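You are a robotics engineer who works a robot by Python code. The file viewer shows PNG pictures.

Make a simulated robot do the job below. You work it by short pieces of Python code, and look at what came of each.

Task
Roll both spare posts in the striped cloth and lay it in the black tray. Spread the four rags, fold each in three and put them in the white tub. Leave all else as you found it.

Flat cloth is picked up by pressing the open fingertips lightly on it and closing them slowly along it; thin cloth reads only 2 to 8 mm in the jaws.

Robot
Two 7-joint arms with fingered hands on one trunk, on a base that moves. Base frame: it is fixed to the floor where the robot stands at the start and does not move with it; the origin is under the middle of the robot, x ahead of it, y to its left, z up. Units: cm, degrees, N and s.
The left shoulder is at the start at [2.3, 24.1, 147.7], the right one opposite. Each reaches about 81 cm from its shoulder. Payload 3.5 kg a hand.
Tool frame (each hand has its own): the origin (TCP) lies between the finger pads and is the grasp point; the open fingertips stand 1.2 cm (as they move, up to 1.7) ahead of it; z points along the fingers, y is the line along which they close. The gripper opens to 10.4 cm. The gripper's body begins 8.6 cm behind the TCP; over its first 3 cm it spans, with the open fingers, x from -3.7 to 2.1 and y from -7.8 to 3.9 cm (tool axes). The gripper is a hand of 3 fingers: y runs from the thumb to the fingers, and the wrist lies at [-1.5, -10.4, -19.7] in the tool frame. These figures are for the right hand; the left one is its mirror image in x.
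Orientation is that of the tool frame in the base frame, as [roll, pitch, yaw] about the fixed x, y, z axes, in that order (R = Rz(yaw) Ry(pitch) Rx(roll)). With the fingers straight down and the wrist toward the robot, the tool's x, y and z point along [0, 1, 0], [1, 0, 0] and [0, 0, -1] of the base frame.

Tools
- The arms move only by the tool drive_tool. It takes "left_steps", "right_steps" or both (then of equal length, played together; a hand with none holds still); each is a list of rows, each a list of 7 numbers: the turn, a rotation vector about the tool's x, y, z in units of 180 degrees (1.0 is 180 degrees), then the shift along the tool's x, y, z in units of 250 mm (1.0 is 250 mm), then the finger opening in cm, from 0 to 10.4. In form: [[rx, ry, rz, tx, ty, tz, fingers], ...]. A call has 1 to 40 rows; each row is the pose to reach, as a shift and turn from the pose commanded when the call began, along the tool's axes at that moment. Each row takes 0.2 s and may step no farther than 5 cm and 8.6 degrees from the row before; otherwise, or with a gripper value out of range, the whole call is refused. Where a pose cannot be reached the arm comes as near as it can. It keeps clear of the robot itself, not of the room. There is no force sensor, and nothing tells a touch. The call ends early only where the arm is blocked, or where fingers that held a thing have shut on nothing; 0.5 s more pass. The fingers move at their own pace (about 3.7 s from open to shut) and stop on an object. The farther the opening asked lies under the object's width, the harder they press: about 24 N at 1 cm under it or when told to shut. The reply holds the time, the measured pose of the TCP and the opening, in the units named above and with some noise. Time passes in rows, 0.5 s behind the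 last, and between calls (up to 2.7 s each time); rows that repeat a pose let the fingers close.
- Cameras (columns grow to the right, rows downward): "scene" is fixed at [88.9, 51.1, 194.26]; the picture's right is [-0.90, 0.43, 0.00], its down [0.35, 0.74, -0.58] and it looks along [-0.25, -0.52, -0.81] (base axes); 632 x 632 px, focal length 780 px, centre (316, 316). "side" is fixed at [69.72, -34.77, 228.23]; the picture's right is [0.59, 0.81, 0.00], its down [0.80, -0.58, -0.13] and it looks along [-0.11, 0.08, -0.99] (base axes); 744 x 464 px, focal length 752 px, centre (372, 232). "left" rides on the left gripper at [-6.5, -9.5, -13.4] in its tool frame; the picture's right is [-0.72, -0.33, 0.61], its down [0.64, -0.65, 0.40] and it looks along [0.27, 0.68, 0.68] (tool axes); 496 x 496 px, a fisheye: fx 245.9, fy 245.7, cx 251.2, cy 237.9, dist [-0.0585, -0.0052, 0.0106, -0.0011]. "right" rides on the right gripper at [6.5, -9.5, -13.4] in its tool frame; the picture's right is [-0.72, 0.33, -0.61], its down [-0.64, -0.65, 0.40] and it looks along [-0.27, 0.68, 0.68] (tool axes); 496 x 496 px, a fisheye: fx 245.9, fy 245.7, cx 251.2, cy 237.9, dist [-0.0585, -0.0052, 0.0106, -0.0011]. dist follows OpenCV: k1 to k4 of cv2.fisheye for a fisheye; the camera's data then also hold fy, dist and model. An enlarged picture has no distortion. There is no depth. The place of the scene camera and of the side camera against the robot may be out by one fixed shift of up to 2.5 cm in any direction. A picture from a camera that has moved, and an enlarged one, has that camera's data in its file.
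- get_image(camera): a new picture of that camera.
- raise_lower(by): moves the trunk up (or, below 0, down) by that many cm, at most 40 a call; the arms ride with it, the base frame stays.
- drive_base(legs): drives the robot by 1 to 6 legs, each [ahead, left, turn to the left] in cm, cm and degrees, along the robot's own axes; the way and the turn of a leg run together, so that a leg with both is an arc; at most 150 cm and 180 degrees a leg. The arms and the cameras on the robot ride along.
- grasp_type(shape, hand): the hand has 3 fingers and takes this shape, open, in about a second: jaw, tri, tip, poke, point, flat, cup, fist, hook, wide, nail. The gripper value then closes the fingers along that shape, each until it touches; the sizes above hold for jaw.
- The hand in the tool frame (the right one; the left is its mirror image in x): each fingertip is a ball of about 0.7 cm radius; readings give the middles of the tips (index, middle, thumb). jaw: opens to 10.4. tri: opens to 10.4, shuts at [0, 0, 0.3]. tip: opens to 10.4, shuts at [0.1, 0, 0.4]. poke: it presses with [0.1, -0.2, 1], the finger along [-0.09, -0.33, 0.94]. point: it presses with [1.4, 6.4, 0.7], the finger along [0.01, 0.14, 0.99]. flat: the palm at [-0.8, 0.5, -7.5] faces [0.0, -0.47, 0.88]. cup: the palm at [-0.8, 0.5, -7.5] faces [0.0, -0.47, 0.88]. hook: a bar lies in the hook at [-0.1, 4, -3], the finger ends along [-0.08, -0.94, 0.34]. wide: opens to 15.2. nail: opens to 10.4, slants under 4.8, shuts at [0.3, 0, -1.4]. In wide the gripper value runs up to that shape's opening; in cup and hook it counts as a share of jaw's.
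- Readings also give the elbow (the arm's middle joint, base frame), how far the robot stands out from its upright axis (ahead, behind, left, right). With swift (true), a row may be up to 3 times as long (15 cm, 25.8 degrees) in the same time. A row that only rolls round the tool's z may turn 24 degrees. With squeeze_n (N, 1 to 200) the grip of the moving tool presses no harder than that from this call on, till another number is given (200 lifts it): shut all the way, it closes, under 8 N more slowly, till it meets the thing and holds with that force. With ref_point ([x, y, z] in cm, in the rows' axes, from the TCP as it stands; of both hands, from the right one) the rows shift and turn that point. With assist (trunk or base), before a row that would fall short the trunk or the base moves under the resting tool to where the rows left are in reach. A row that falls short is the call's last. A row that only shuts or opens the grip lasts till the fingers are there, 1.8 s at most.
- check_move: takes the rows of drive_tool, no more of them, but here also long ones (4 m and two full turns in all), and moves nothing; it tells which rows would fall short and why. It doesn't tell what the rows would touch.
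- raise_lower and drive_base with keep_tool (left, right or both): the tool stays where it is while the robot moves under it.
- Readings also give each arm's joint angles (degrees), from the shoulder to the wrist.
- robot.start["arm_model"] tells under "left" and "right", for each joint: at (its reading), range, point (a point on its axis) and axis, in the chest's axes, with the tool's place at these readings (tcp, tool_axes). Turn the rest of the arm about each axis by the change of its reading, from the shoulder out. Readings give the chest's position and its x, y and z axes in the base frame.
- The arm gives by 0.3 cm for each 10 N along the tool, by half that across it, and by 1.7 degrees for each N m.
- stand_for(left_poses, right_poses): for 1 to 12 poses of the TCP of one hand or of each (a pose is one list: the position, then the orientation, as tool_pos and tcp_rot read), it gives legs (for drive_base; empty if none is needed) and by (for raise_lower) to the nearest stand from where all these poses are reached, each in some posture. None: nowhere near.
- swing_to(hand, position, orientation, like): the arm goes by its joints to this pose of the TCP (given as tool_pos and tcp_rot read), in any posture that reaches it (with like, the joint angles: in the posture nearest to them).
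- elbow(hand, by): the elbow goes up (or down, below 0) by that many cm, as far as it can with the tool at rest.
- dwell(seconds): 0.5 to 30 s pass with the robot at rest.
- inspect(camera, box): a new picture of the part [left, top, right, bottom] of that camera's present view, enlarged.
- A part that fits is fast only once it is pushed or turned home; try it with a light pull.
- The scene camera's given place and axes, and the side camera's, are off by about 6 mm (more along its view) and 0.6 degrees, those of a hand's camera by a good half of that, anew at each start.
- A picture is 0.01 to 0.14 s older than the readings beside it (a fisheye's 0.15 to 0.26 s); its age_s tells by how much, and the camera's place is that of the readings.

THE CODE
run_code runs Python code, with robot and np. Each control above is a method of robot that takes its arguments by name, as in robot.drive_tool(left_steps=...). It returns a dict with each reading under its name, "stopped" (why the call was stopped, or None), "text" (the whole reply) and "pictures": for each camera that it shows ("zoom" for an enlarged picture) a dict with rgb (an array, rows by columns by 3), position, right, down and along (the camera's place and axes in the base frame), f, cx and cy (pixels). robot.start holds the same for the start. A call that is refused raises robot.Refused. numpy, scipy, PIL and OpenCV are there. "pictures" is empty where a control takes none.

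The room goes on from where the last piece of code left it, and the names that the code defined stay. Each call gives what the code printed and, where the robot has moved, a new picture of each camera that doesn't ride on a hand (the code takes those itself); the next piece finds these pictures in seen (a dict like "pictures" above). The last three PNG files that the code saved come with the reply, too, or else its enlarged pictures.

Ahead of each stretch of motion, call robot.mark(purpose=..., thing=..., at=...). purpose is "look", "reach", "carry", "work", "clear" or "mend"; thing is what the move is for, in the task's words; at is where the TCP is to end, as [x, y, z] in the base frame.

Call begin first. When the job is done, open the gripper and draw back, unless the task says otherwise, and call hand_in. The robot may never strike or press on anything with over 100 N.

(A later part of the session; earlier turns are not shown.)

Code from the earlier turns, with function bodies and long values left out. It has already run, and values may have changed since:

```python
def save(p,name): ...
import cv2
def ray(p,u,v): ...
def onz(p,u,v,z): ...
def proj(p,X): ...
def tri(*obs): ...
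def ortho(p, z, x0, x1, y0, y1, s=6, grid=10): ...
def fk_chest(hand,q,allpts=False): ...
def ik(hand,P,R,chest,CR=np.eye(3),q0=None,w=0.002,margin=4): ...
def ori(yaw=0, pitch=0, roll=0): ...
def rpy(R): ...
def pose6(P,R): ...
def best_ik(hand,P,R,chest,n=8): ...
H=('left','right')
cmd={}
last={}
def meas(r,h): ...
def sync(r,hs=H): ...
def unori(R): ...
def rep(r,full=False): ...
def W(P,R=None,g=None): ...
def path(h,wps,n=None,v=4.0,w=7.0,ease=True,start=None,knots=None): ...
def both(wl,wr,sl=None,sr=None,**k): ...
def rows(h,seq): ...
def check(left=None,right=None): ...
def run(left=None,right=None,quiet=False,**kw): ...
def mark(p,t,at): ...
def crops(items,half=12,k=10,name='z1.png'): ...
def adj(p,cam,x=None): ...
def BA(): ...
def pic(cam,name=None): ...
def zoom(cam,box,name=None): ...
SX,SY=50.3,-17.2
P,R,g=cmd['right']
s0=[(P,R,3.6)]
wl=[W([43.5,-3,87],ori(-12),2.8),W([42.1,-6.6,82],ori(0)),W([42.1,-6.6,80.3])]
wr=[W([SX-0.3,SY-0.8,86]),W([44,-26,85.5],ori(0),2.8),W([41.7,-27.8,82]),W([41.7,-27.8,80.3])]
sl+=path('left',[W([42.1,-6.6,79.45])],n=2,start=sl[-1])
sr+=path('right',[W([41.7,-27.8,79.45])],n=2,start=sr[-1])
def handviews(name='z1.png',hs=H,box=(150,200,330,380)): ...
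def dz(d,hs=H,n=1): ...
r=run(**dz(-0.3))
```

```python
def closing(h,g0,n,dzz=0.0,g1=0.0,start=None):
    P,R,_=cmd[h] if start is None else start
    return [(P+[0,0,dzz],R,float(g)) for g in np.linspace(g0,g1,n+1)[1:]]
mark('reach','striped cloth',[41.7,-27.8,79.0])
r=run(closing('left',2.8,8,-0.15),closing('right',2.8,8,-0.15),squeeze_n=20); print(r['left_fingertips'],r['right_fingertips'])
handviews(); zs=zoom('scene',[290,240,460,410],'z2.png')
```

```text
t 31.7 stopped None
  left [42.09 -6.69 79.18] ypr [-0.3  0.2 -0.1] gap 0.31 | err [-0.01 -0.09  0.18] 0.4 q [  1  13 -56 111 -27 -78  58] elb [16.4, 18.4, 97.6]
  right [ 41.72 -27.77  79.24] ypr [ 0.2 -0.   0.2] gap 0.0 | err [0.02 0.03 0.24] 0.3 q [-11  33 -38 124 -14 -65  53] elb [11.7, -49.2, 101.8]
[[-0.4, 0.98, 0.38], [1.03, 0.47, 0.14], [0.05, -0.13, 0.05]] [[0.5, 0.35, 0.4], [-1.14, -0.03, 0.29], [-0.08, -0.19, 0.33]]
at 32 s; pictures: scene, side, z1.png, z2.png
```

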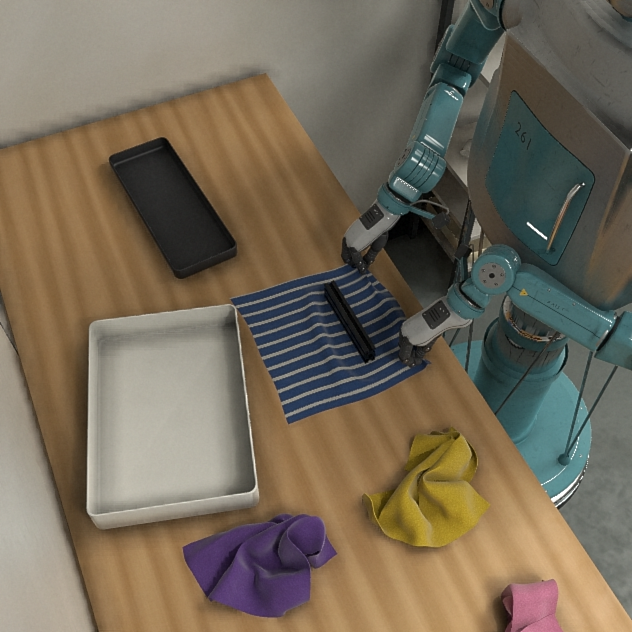

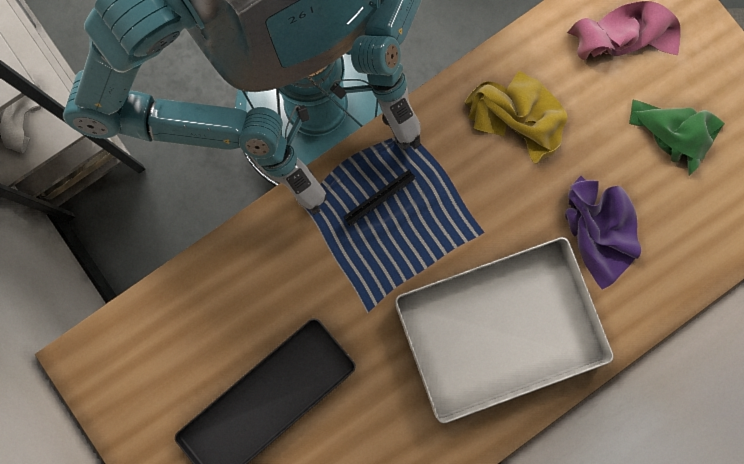

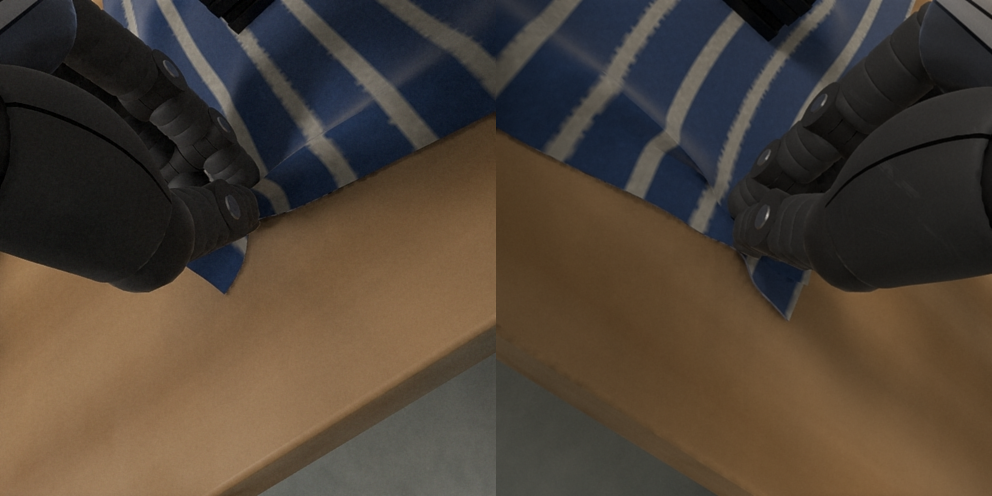

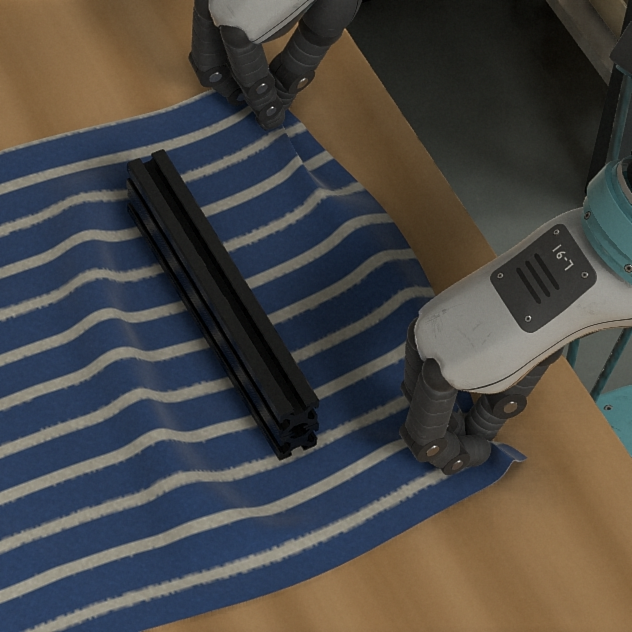

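```python
mark('work','striped cloth',[43.6,-27.8,83.6])
sl,sr=both([W([42.4,-6.6,81.2]),W([43.8,-6.6,83.6])],[W([42.1,-27.8,81.2]),W([43.6,-27.8,83.6])],v=1.2)
r=run(sl,sr); print(r['left_fingertips'],r['right_fingertips'])
handviews(); zs=zoom('scene',[290,240,460,410],'z2.png')
```

```text
t 33.2 stopped None
  left [43.73 -6.55 83.59] ypr [-0.3 -0.   0.1] gap 0.22 | err [-0.07  0.05 -0.01] 0.3 q [  4  11 -54 118 -24 -86  52] elb [17.9, 17.6, 97.6]
  right [ 43.55 -27.78  83.59] ypr [ 0.2 -0.2  0.2] gap 0.0 | err [-0.05  0.02 -0.01] 0.3 q [ -7  34 -36 130  -8 -74  49] elb [13.6, -49.4, 101.6]
[[-0.4, 0.87, 0.43], [1.03, 0.47, 0.14], [0.11, -0.32, 0.12]] [[0.72, 0.43, 0.41], [-1.12, 0.21, 0.3], [-0.01, -0.41, 0.16]]
at 33 s; pictures: scene, side, z1.png, z2.png
```

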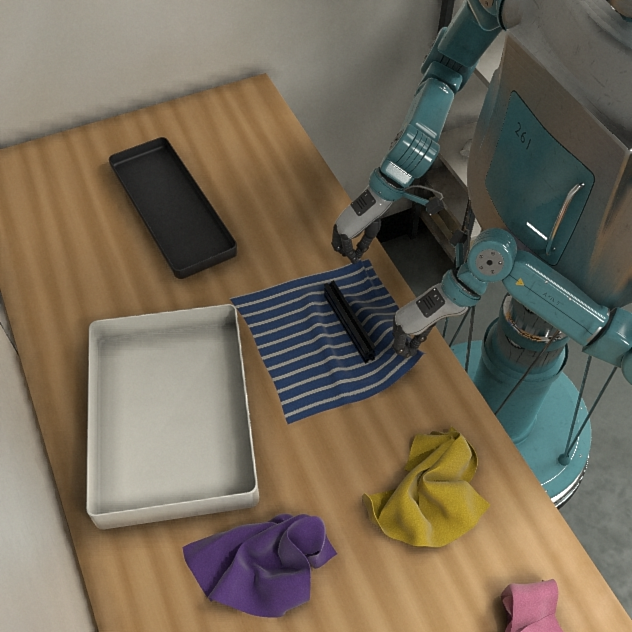

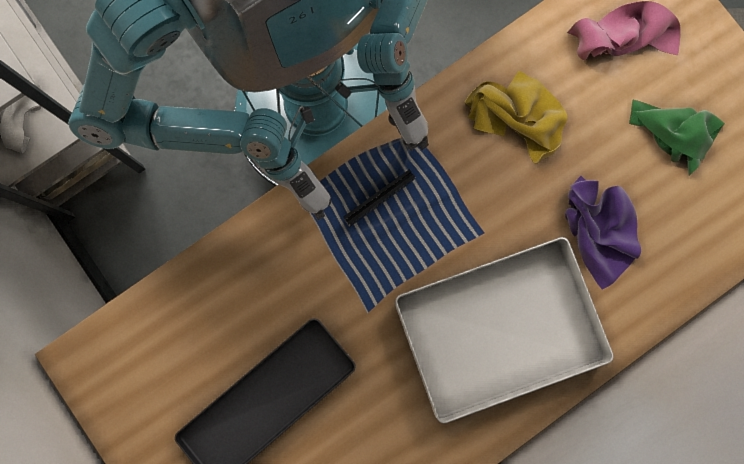

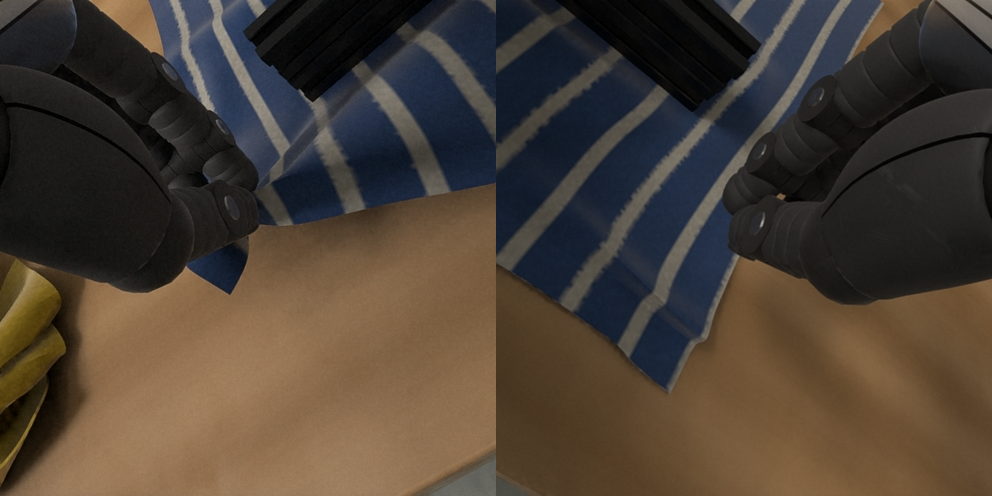

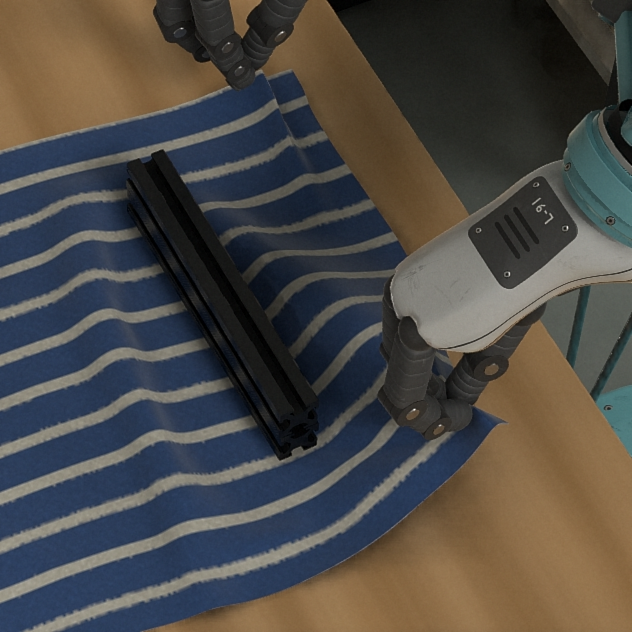

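```python
pr=pic('right'); zr=zoom('right',[60,190,300,430],'z2.png')
save(ortho(zr,78.3,34,54,-36,-14,s=30,grid=2),'z1.png')
```

```text
at 33 s; pictures: z2.png, z1.png
```

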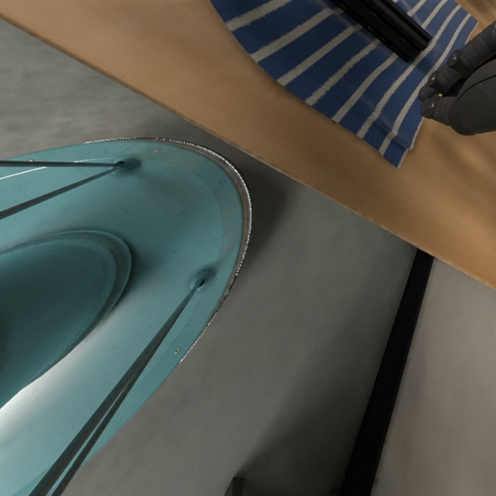

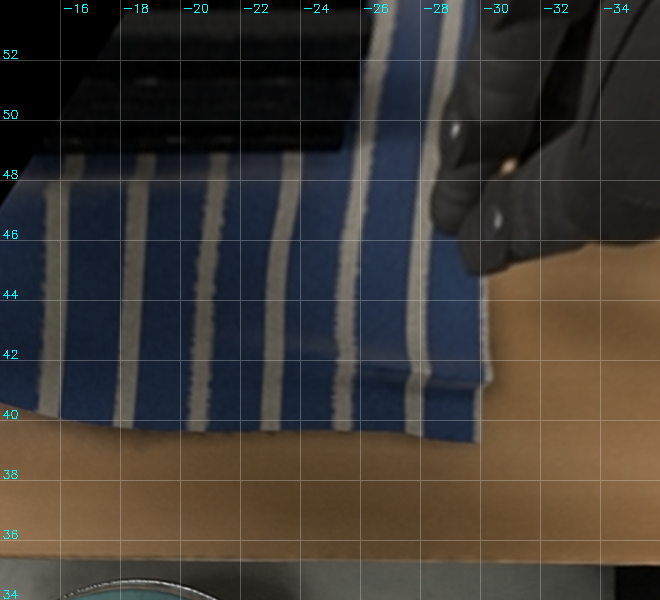

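```python
mark('mend','striped cloth',[42.5,-27.3,79.0])
s=path('right',[W([42.9,-27.5,82.2],None,3.1),W([42.5,-27.3,80.4],None,3.1)],n=6)
s=[(p,R,3.1) for p,R,g in s]
s+=path('right',[W([42.5,-27.3,79.0])],n=3,start=s[-1])
s+=[s[-1]]
s+=closing('right',3.1,9,start=s[-1])
r=run(right=s); print(r['right_fingertips'])
handviews(); zs=zoom('scene',[290,240,460,410],'z2.png')
```

```text
t 37.9 stopped None
  left [43.72 -6.56 83.56] ypr [-0.3 -0.   0.1] gap 0.21 | err [-0.08  0.04 -0.04] 0.3 q [  4  11 -54 118 -24 -86  52] elb [17.8, 17.6, 97.6]
  right [ 42.49 -27.27  79.17] ypr [0.2 0.  0.3] gap 0.41 | err [-0.01  0.03  0.17] 0.4 q [-10  32 -38 122 -14 -66  52] elb [12.1, -48.4, 101.3]
[[0.63, 0.61, 0.22], [-1.16, 0.62, 0.19], [0.0, -0.4, 0.09]]
at 38 s; pictures: scene, side, z1.png, z2.png
```

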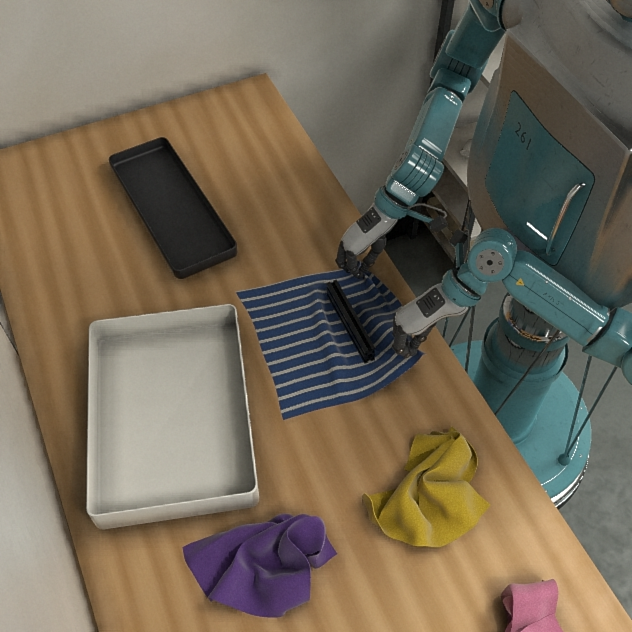

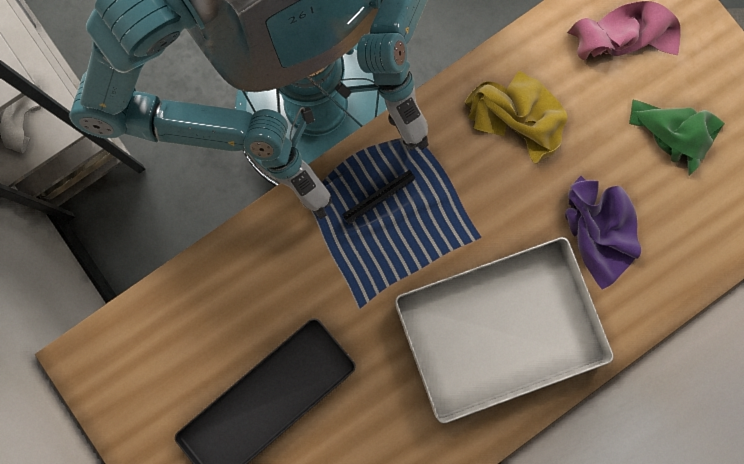

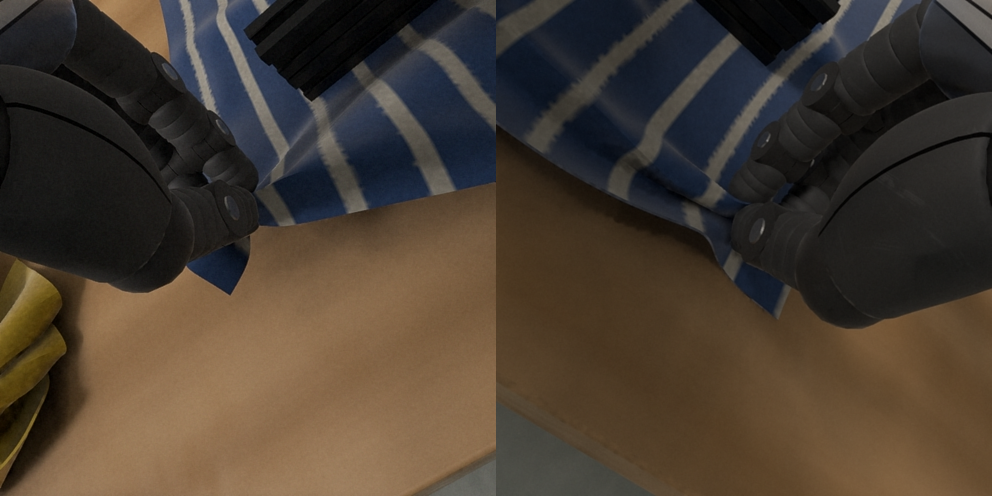

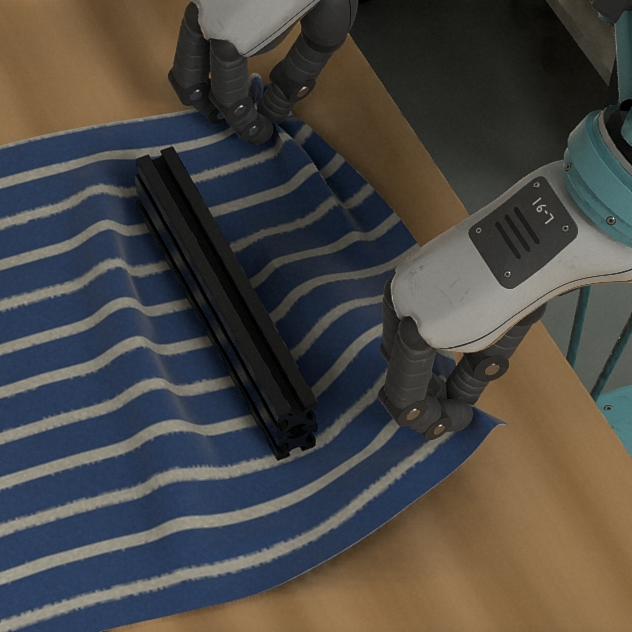

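```python
mark('work','striped cloth',[50.3,-27.4,83.9])
sl,sr=both([W([44.2,-6.6,83.7]),W([47,-6.5,84.6]),W([50.6,-6.5,84.0])],[W([43.5,-27.4,82.6]),W([46.6,-27.5,84.4]),W([50.3,-27.5,83.9])],v=1.0,knots=[3,3,4])
r=run(sl,sr)
handviews(box=(120,150,360,390)); zs=zoom('scene',[270,230,450,410],'z2.png'); zz=zoom('side',[290,130,480,310],'z3.png')
```

```text
t 40.5 stopped None
  left [50.58 -6.49 84.  ] ypr [-0.3 -0.   0.1] gap 0.21 | err [-0.02  0.01  0.  ] 0.3 q [ 12   8 -49 109 -16 -83  49] elb [22.7, 16.2, 98.0]
  right [ 50.26 -27.48  83.9 ] ypr [ 0.2 -0.2  0.2] gap 0.0 | err [-0.04  0.02  0.  ] 0.3 q [  4  29 -35 121  -1 -75  44] elb [18.9, -47.4, 100.4]
at 41 s; pictures: scene, side, z1.png, z2.png, z3.png
```

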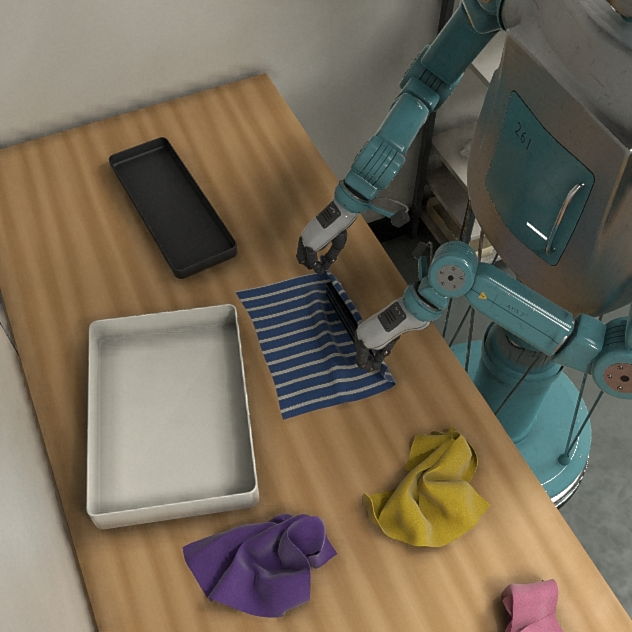

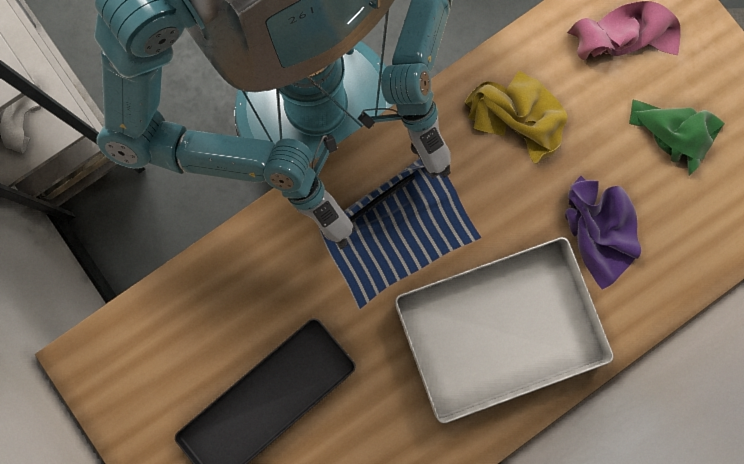

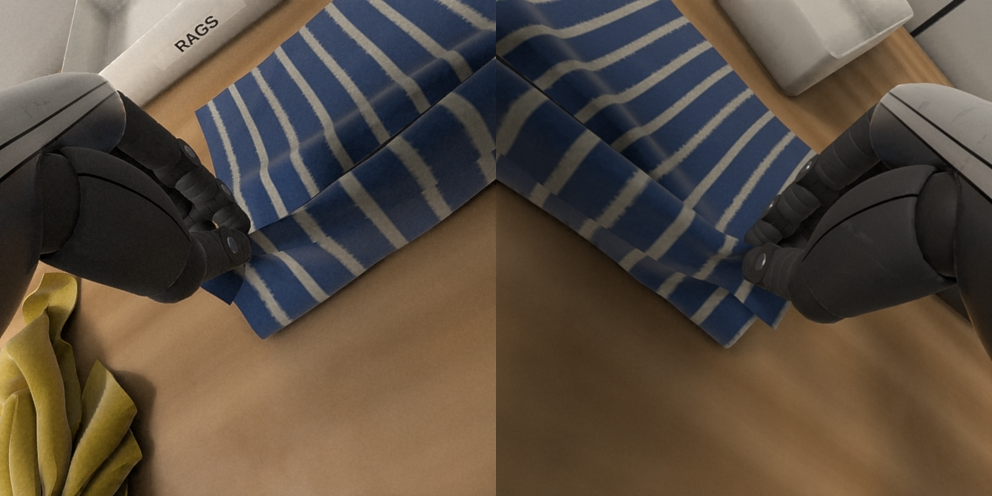

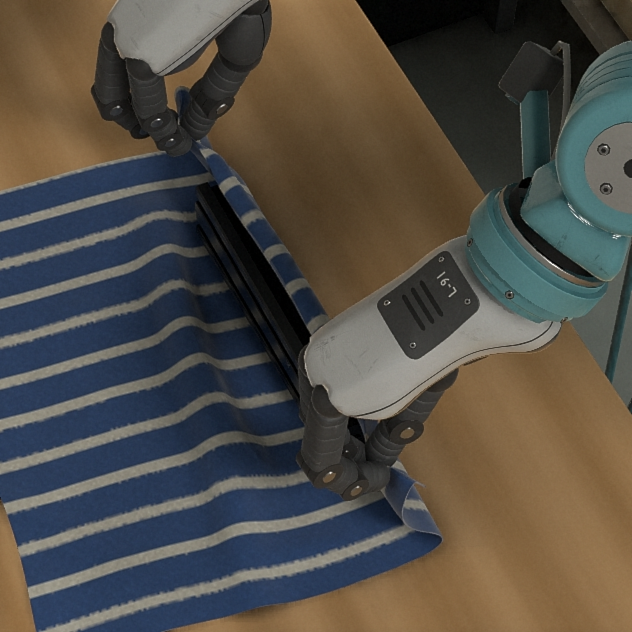

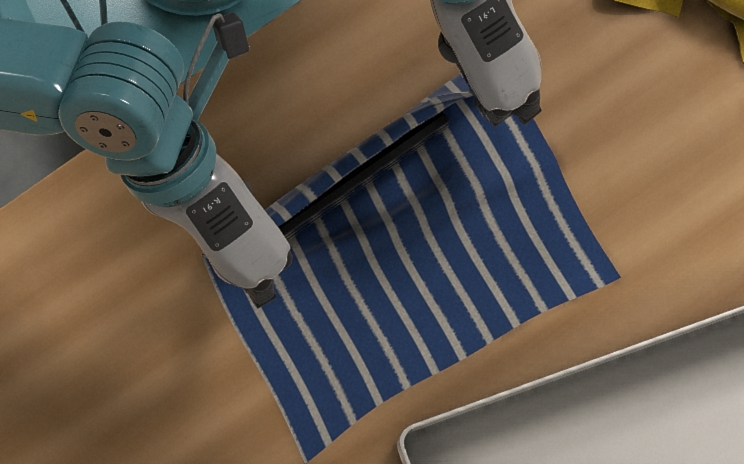

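```python
mark('work','striped cloth',[54,-27.9,82.6])
sl,sr=both([W([52.6,-6.2,83.7]),W([54.2,-6.1,82.7])],[W([52.3,-27.8,83.6]),W([53.9,-27.9,82.6])],v=0.7)
r=run(sl,sr)
handviews(box=(120,150,360,390)); zs=zoom('scene',[270,230,450,410],'z2.png'); zz=zoom('side',[290,130,480,310],'z3.png')
```

```text
t 43.1 stopped None
  left [54.22 -6.14 82.64] ypr [-0.3  0.   0. ] gap 0.21 | err [ 0.02 -0.04 -0.06] 0.3 q [ 16   7 -46 101 -13 -78  48] elb [24.9, 15.7, 98.5]
  right [ 53.83 -27.84  82.63] ypr [ 0.2 -0.2  0.2] gap 0.0 | err [-0.07  0.06  0.03] 0.3 q [  9  27 -34 112   2 -71  42] elb [21.3, -46.4, 100.3]
at 45 s; pictures: scene, side, z1.png, z2.png, z3.png
```

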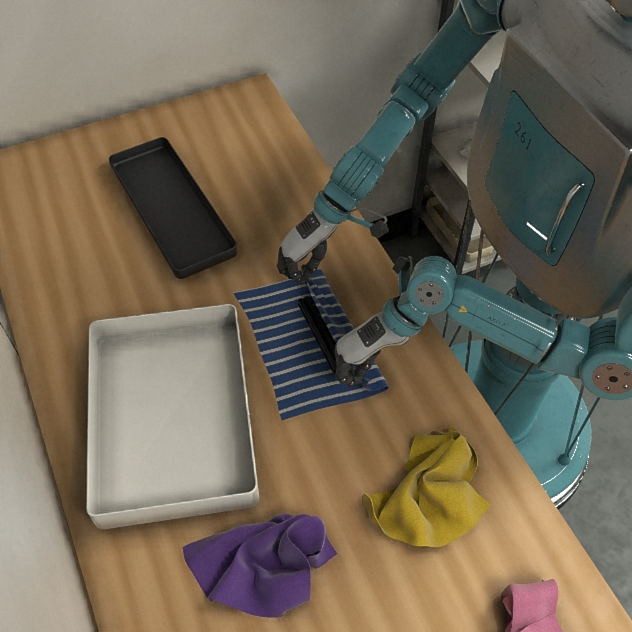

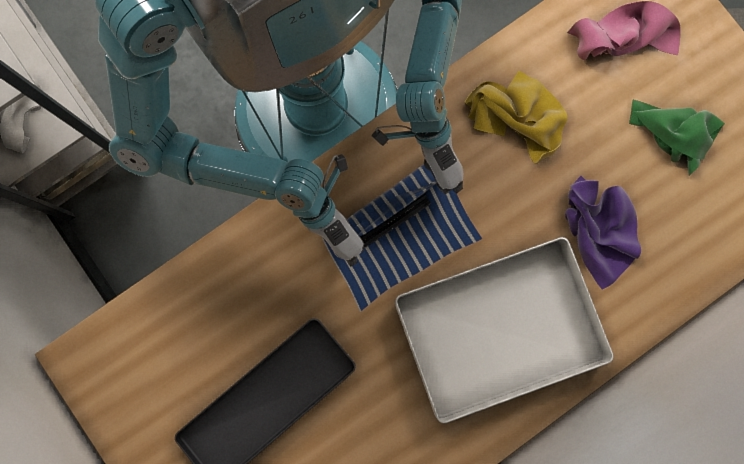

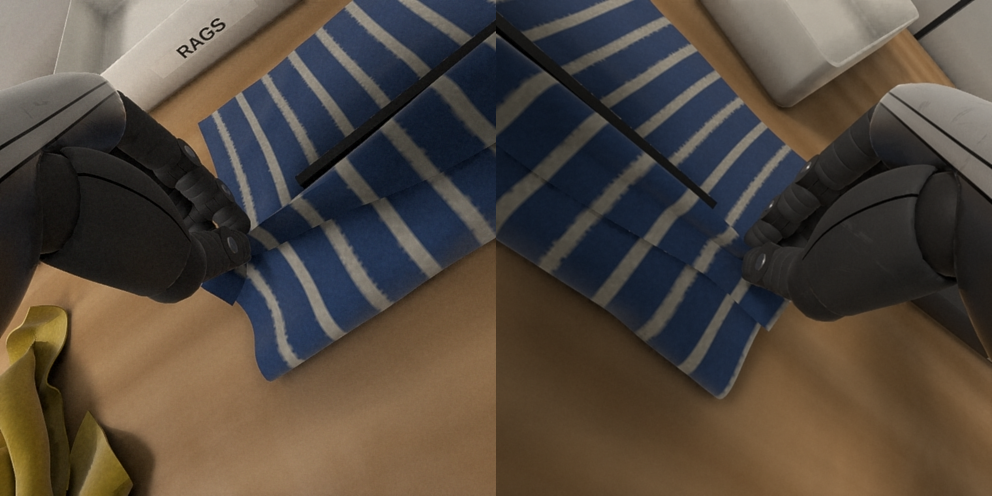

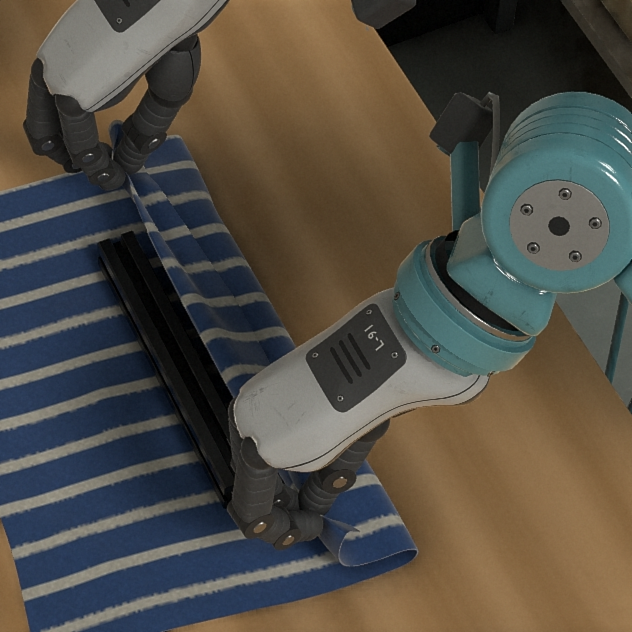

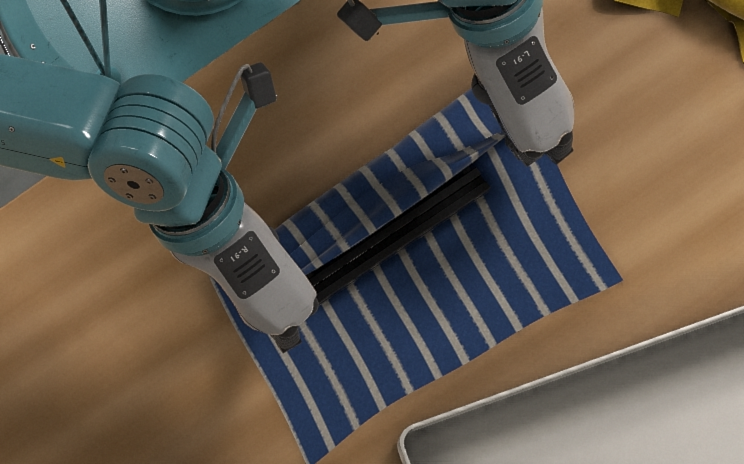

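```python
save(ortho(zz,80.2,42,70,-36,2,s=22,grid=2),'z1.png')
save(ortho(zs,80.2,42,70,-36,2,s=22,grid=2),'z2.png')
q=zoom('scene',[290,265,350,325],'z3.png')
```

```text
at 45 s; pictures: z1.png, z2.png, z3.png
```

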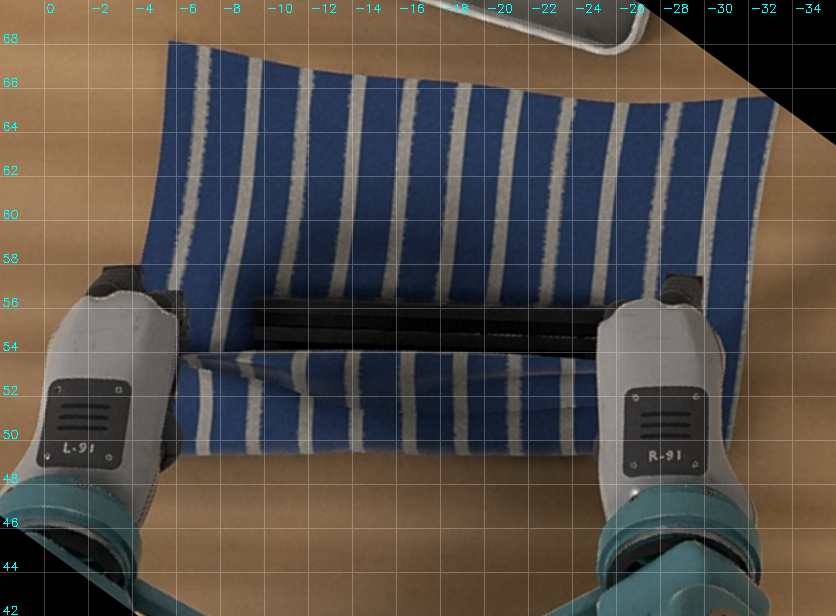

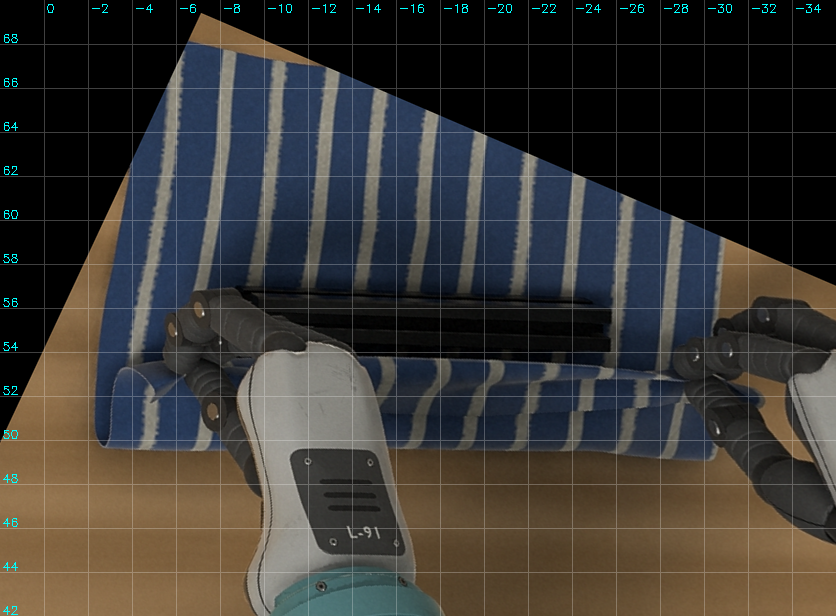

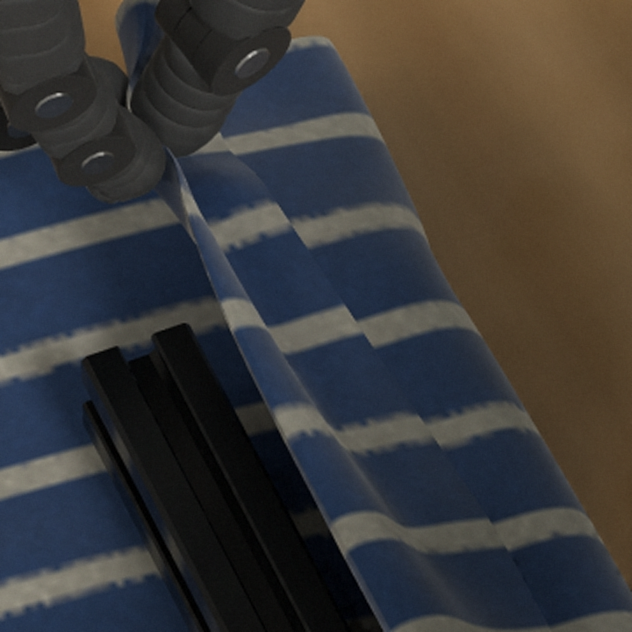

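```python
mark('work','striped cloth',[58.3,-27.9,80.2])
sl,sr=both([W([56.6,-6.1,82.4]),W([58.4,-6.1,81.4]),W([58.7,-6.1,80.2])],[W([56.2,-27.9,82.4]),W([58.0,-27.9,81.4]),W([58.3,-27.9,80.2])],v=0.7)
r=run(sl,sr)
handviews(box=(120,150,360,390)); zs=zoom('scene',[250,230,430,410],'z2.png'); zz=zoom('side',[290,140,480,320],'z3.png')
```

```text
t 47.6 stopped None
  left [58.65 -6.16 80.12] ypr [-0.3 -0.   0.1] gap 0.21 | err [-0.05 -0.06 -0.08] 0.3 q [ 22   4 -44  87 -11 -70  47] elb [27.6, 14.3, 99.4]
  right [ 58.25 -27.81  80.23] ypr [ 0.2 -0.2  0.2] gap 0.0 | err [-0.05  0.09  0.03] 0.3 q [ 16  24 -35  99   4 -65  40] elb [24.5, -44.8, 100.4]
at 49 s; pictures: scene, side, z1.png, z2.png, z3.png
```

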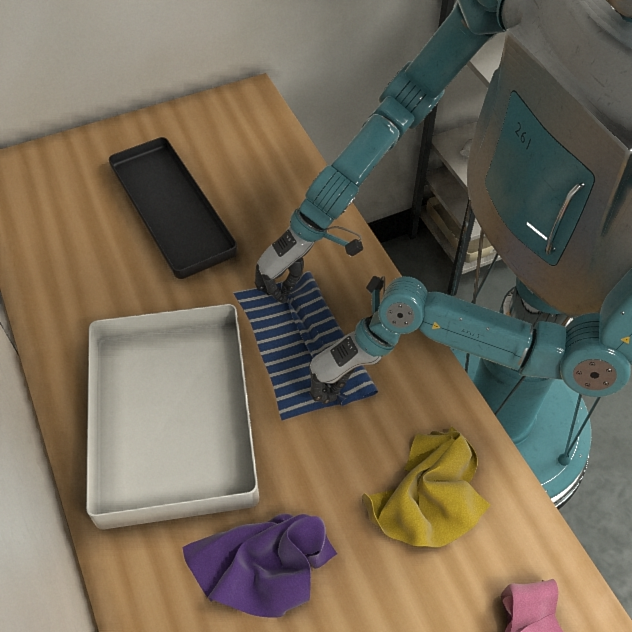

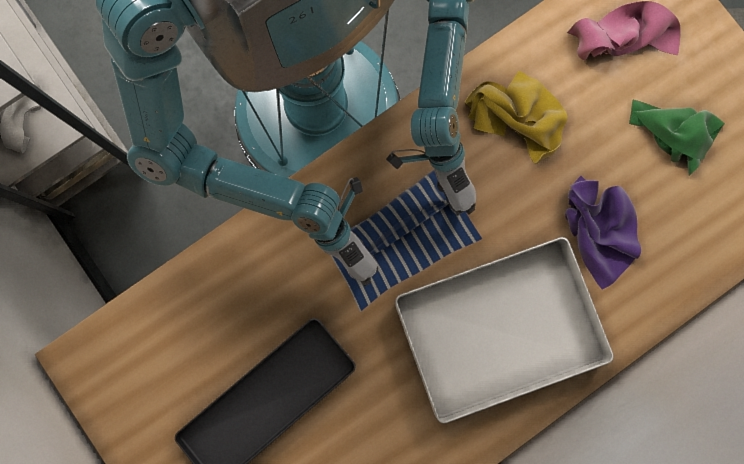

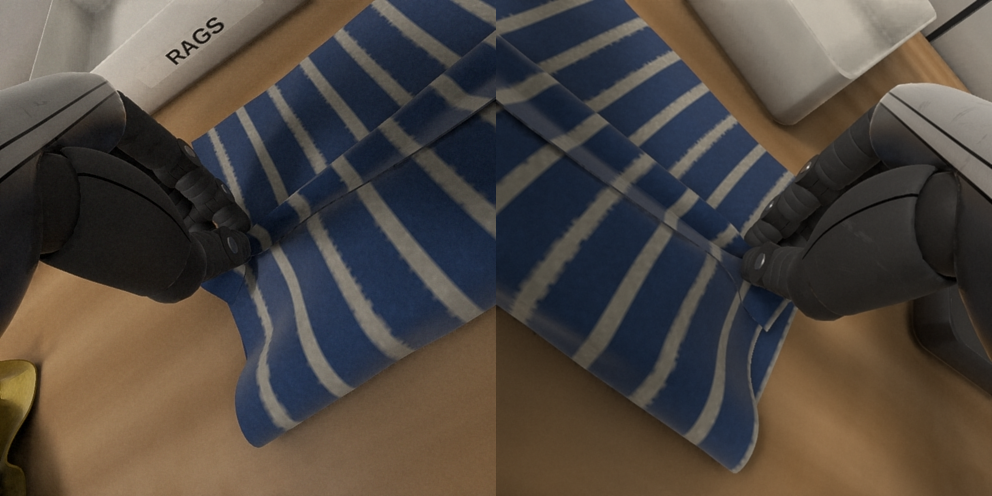

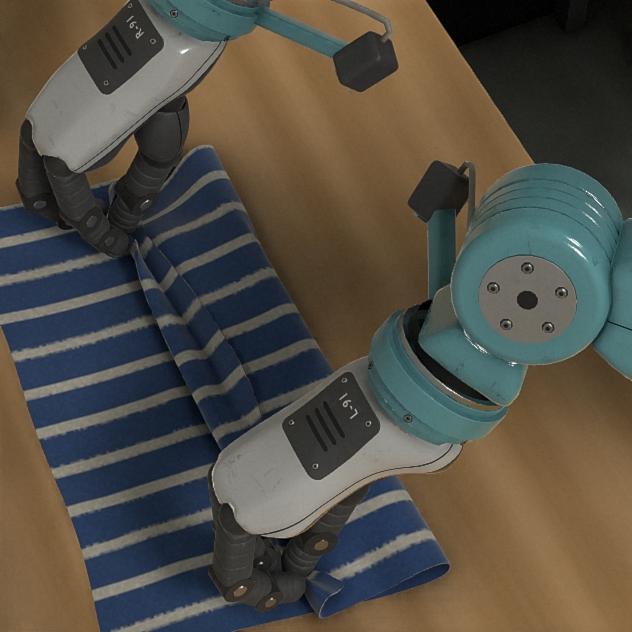

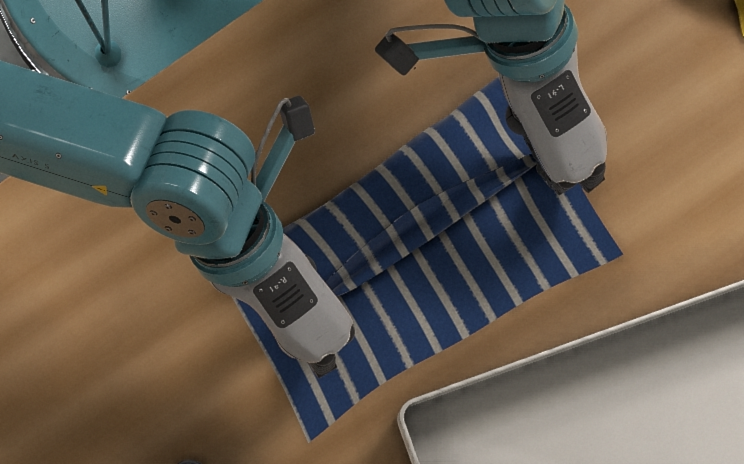

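```python
save(ortho(zz,80.0,42,70,-36,2,s=22,grid=2),'z1.png')
save(ortho(zs,80.0,42,70,-36,2,s=22,grid=2),'z2.png')
def chest():
    return np.array(last['chest position']),np.array(last['chest axes']).T
ch,CR=chest()
print(fk_chest('right',last['right_joint angles'])[0]@CR.T+ch,last['right_tool_pos'])
def reach(h,P,R,ch=None,CR=None):
    if ch is None: ch,CR=chest()
    r=best_ik(h,CR.T@(np.array(P,float)-ch),CR.T@R,np.zeros(3))
    return None if r is None else (round(r[0]),r[1].round(0))
for x in (44,48,52):
    for p in (-40,-50,-60,-70): print(x,p,reach('right',[x,-17.5,81],ori(0,p)))
for p in (15,25,35): print(54,p,reach('right',[54,-17.5,80],ori(0,p)))
```

```text
[ 58.28 -27.85  80.26] [58.25, -27.81, 80.23]
44 -40 (8, array([  10.,  -13.,  -16.,   95.,  -11., -107.,   15.]))
44 -50 (5, array([  24.,    3.,  -35.,   85.,   22., -110.,   36.]))
44 -60 (4, array([  31.,    3.,  -37.,   72.,   31., -111.,   36.]))
44 -70 (4, array([  38.,   -0.,  -39.,   55.,   38., -111.,   33.]))
48 -40 (10, array([  18.,  -13.,  -14.,   86.,   -8., -105.,   15.]))
48 -50 (9, array([  32.,    2.,  -36.,   74.,   25., -106.,   35.]))
48 -60 (10, array([  40.,    1.,  -41.,   58.,   36., -105.,   34.]))
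48 -70 (11, array([  49.,   -7.,  -36.,   32.,   34., -104.,   25.]))
52 -40 (15, array([  32.,    1.,  -33.,   75.,   17., -100.,   32.]))
52 -50 (14, array([  40.,   -0.,  -36.,   60.,   27., -101.,   32.]))
52 -60 (16, array([ 49.,  -5., -36.,  37.,  32., -99.,  25.]))
52 -70 None
54 15 (4, array([-12., -19., -12., 101., -31., -37.,  13.]))
54 25 (4, array([-16., -19., -11.,  99., -41., -21.,  22.]))
54 35 (22, array([-11.,  -1., -29.,  93., -80., -29.,  78.]))
at 49 s; pictures: z1.png, z2.png
```

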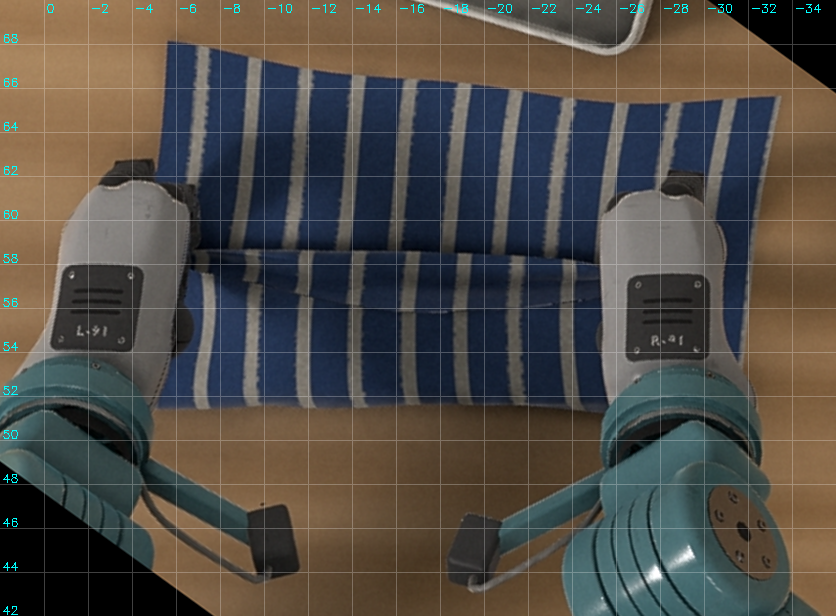

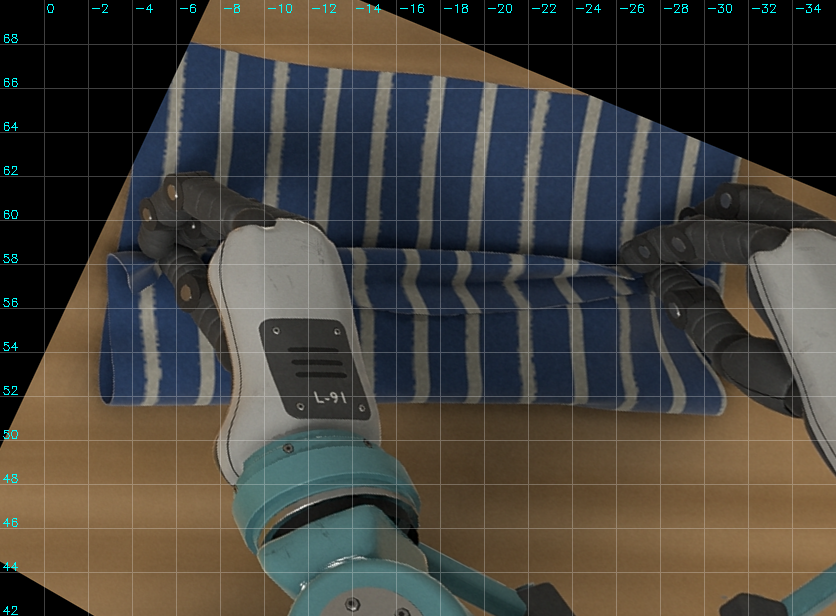

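```python
mark('clear','striped cloth',[54,-17.6,86])
sl=[(cmd['left'][0]+[0.2,0,0.1*i],cmd['left'][1],g) for i,g in enumerate((1.0,1.6,2.0,2.2))]
sr=[(cmd['right'][0]+[0.2,0,0.1*i],cmd['right'][1],g) for i,g in enumerate((1.0,1.6,2.0,2.2))]
a_,b_=both([W([59.3,-5.8,83.5],None,2.6),W([56,3,90],ori(-25)),W([50,14,93],ori(-48),3.0)],[W([58.9,-28,83.5],None,2.8),W([57,-25,86.5],ori(0,6),4.5),W([53.8,-17.6,86],ori(0,17),6.0)],sl=sl[-1],sr=sr[-1],v=2.2,w=5,knots=[3,4,4])
sl+=a_; sr+=b_
check(sl,sr)
r=run(sl,sr)
zs=zoom('scene',[250,240,430,420],'z2.png'); pl=zoom('left',[280,60,480,260],'z1.png'); pr=pic('right','z3.png')
```

```text
check: every row is in reach
left fingertips at the last pose, as now bent (base frame): [[50.2, 13.1, 92.6], [51.1, 14.4, 92.8], [49.9, 14.3, 92.9]]
right fingertips at the last pose, as now bent (base frame): [[54.1, -16.6, 85.8], [54.3, -18.8, 85.9], [53.3, -17.6, 85.7]]
t 52.6 stopped None
  left [50.   14.   93.01] ypr [-48.3   0.1   0.3] gap 2.86 | err [0.   0.   0.01] 0.4 q [ 16  63 -30 124  62 -55  -6] elb [22.2, 40.2, 113.4]
  right [ 53.67 -17.55  86.08] ypr [ 0.1 16.9  0.3] gap 5.85 | err [-0.13  0.05  0.08] 0.4 q [  6  15 -46 114 -29 -68  53] elb [19.5, -39.9, 97.9]
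at 53 s; pictures: scene, side, z2.png, z1.png, z3.png
```

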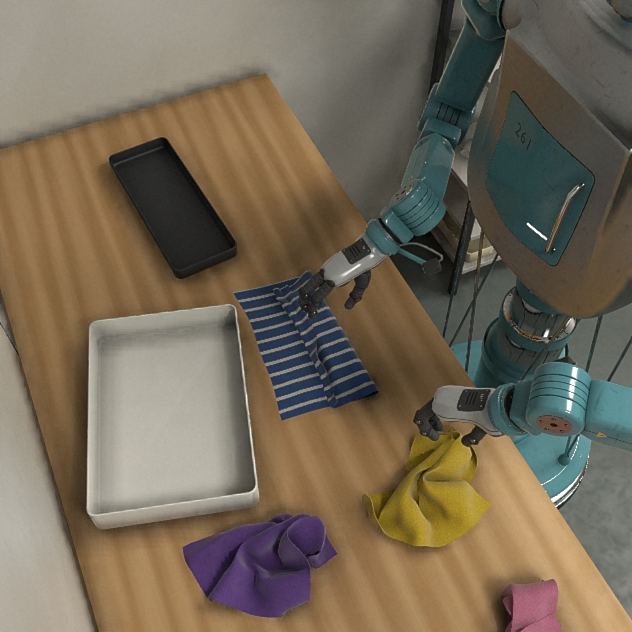

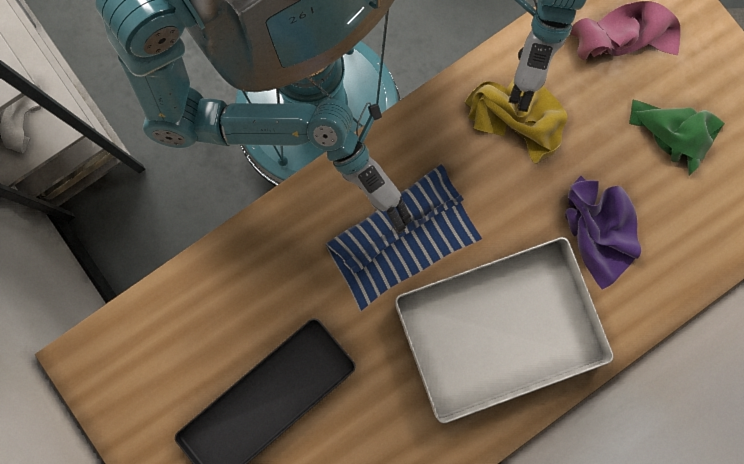

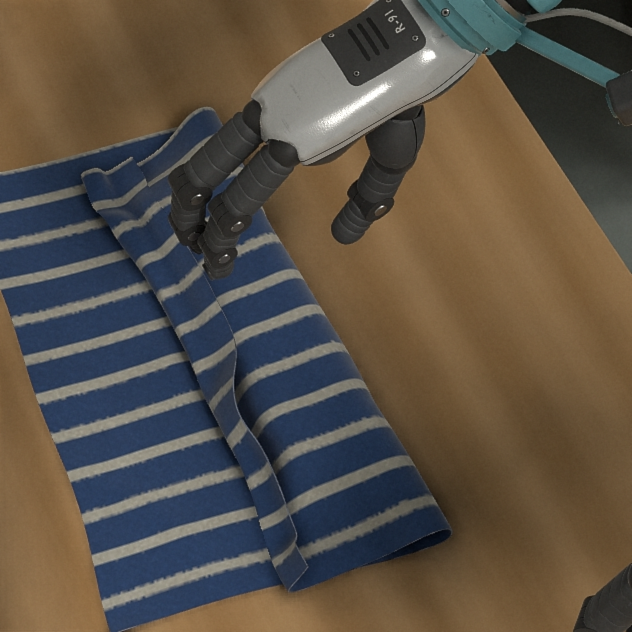

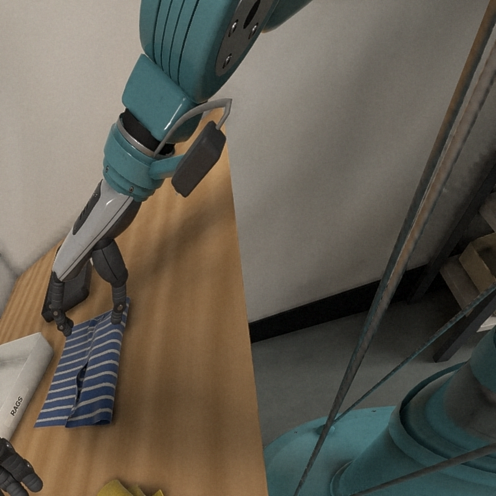

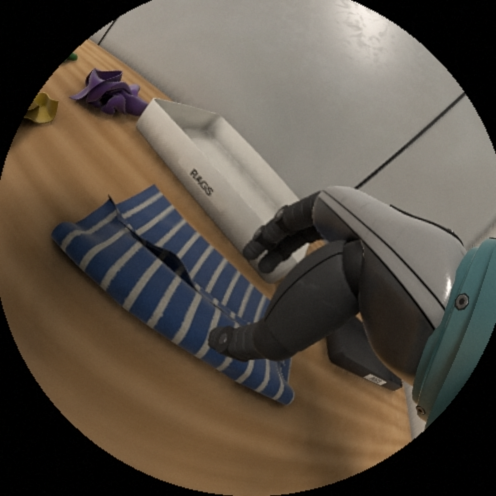

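```python
def zoom_at(cam,X,half,name=None,ref=None):
    p=ref or pic(cam); u,v=proj(p,X)[0]
    h,w=p['rgb'].shape[:2]; a=w/h if cam=='side' else 1
    u=np.clip(u,half*a,w-half*a); v=np.clip(v,half,h-half)
    return zoom(cam,[u-half*a,v-half,u+half*a,v+half],name)
def sideview(p,y,x0,x1,z0,z1,s=30,grid=1):
    xs=np.arange(x0,x1,1/s); zs_=np.arange(z1,z0,-1/s); Z,X=np.meshgrid(zs_,xs,indexing='ij')
    uv=proj(p,np.stack([X.ravel(),np.full(X.size,y),Z.ravel()],-1)).reshape(X.shape+(2,)).astype(np.float32)
    im=cv2.remap(np.ascontiguousarray(p['rgb']),uv[...,0],uv[...,1],cv2.INTER_CUBIC); ov=im.copy()
    for x in np.arange(np.ceil(x0),x1,grid): cv2.line(ov,(int((x-x0)*s),0),(int((x-x0)*s),im.shape[0]),(255,255,255),1)
    for z in np.arange(np.ceil(z0),z1,grid): cv2.line(ov,(0,int((z1-z)*s)),(im.shape[1],int((z1-z)*s)),(255,255,255),1)
    im=cv2.addWeighted(im,.8,ov,.2,0)
    for x in np.arange(np.ceil(x0/2)*2,x1,2): cv2.putText(im,'%g'%x,(int((x-x0)*s),12),0,0.4,(0,255,255),1)
    for z in np.arange(np.ceil(z0/2)*2,z1,2): cv2.putText(im,'%g'%z,(0,int((z1-z)*s)),0,0.4,(0,255,255),1)
    return im
pl=zoom_at('left',[52,-17,85],42)
save(sideview(pl,-17,42,64,76,98),'z1.png')
pr=zoom_at('right',[55,-12,80],85,'z2.png')
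zz=zoom('side',[300,150,500,320]); save(ortho(zz,80.0,42,70,-36,2,s=22,grid=2),'z3.png')
print(last['right_fingertips'])
```

```text
[[0.62, 3.75, 0.4], [-1.11, 3.68, 0.38], [0.05, -3.89, 0.28]]
at 53 s; pictures: z1.png, z2.png, z3.png
```

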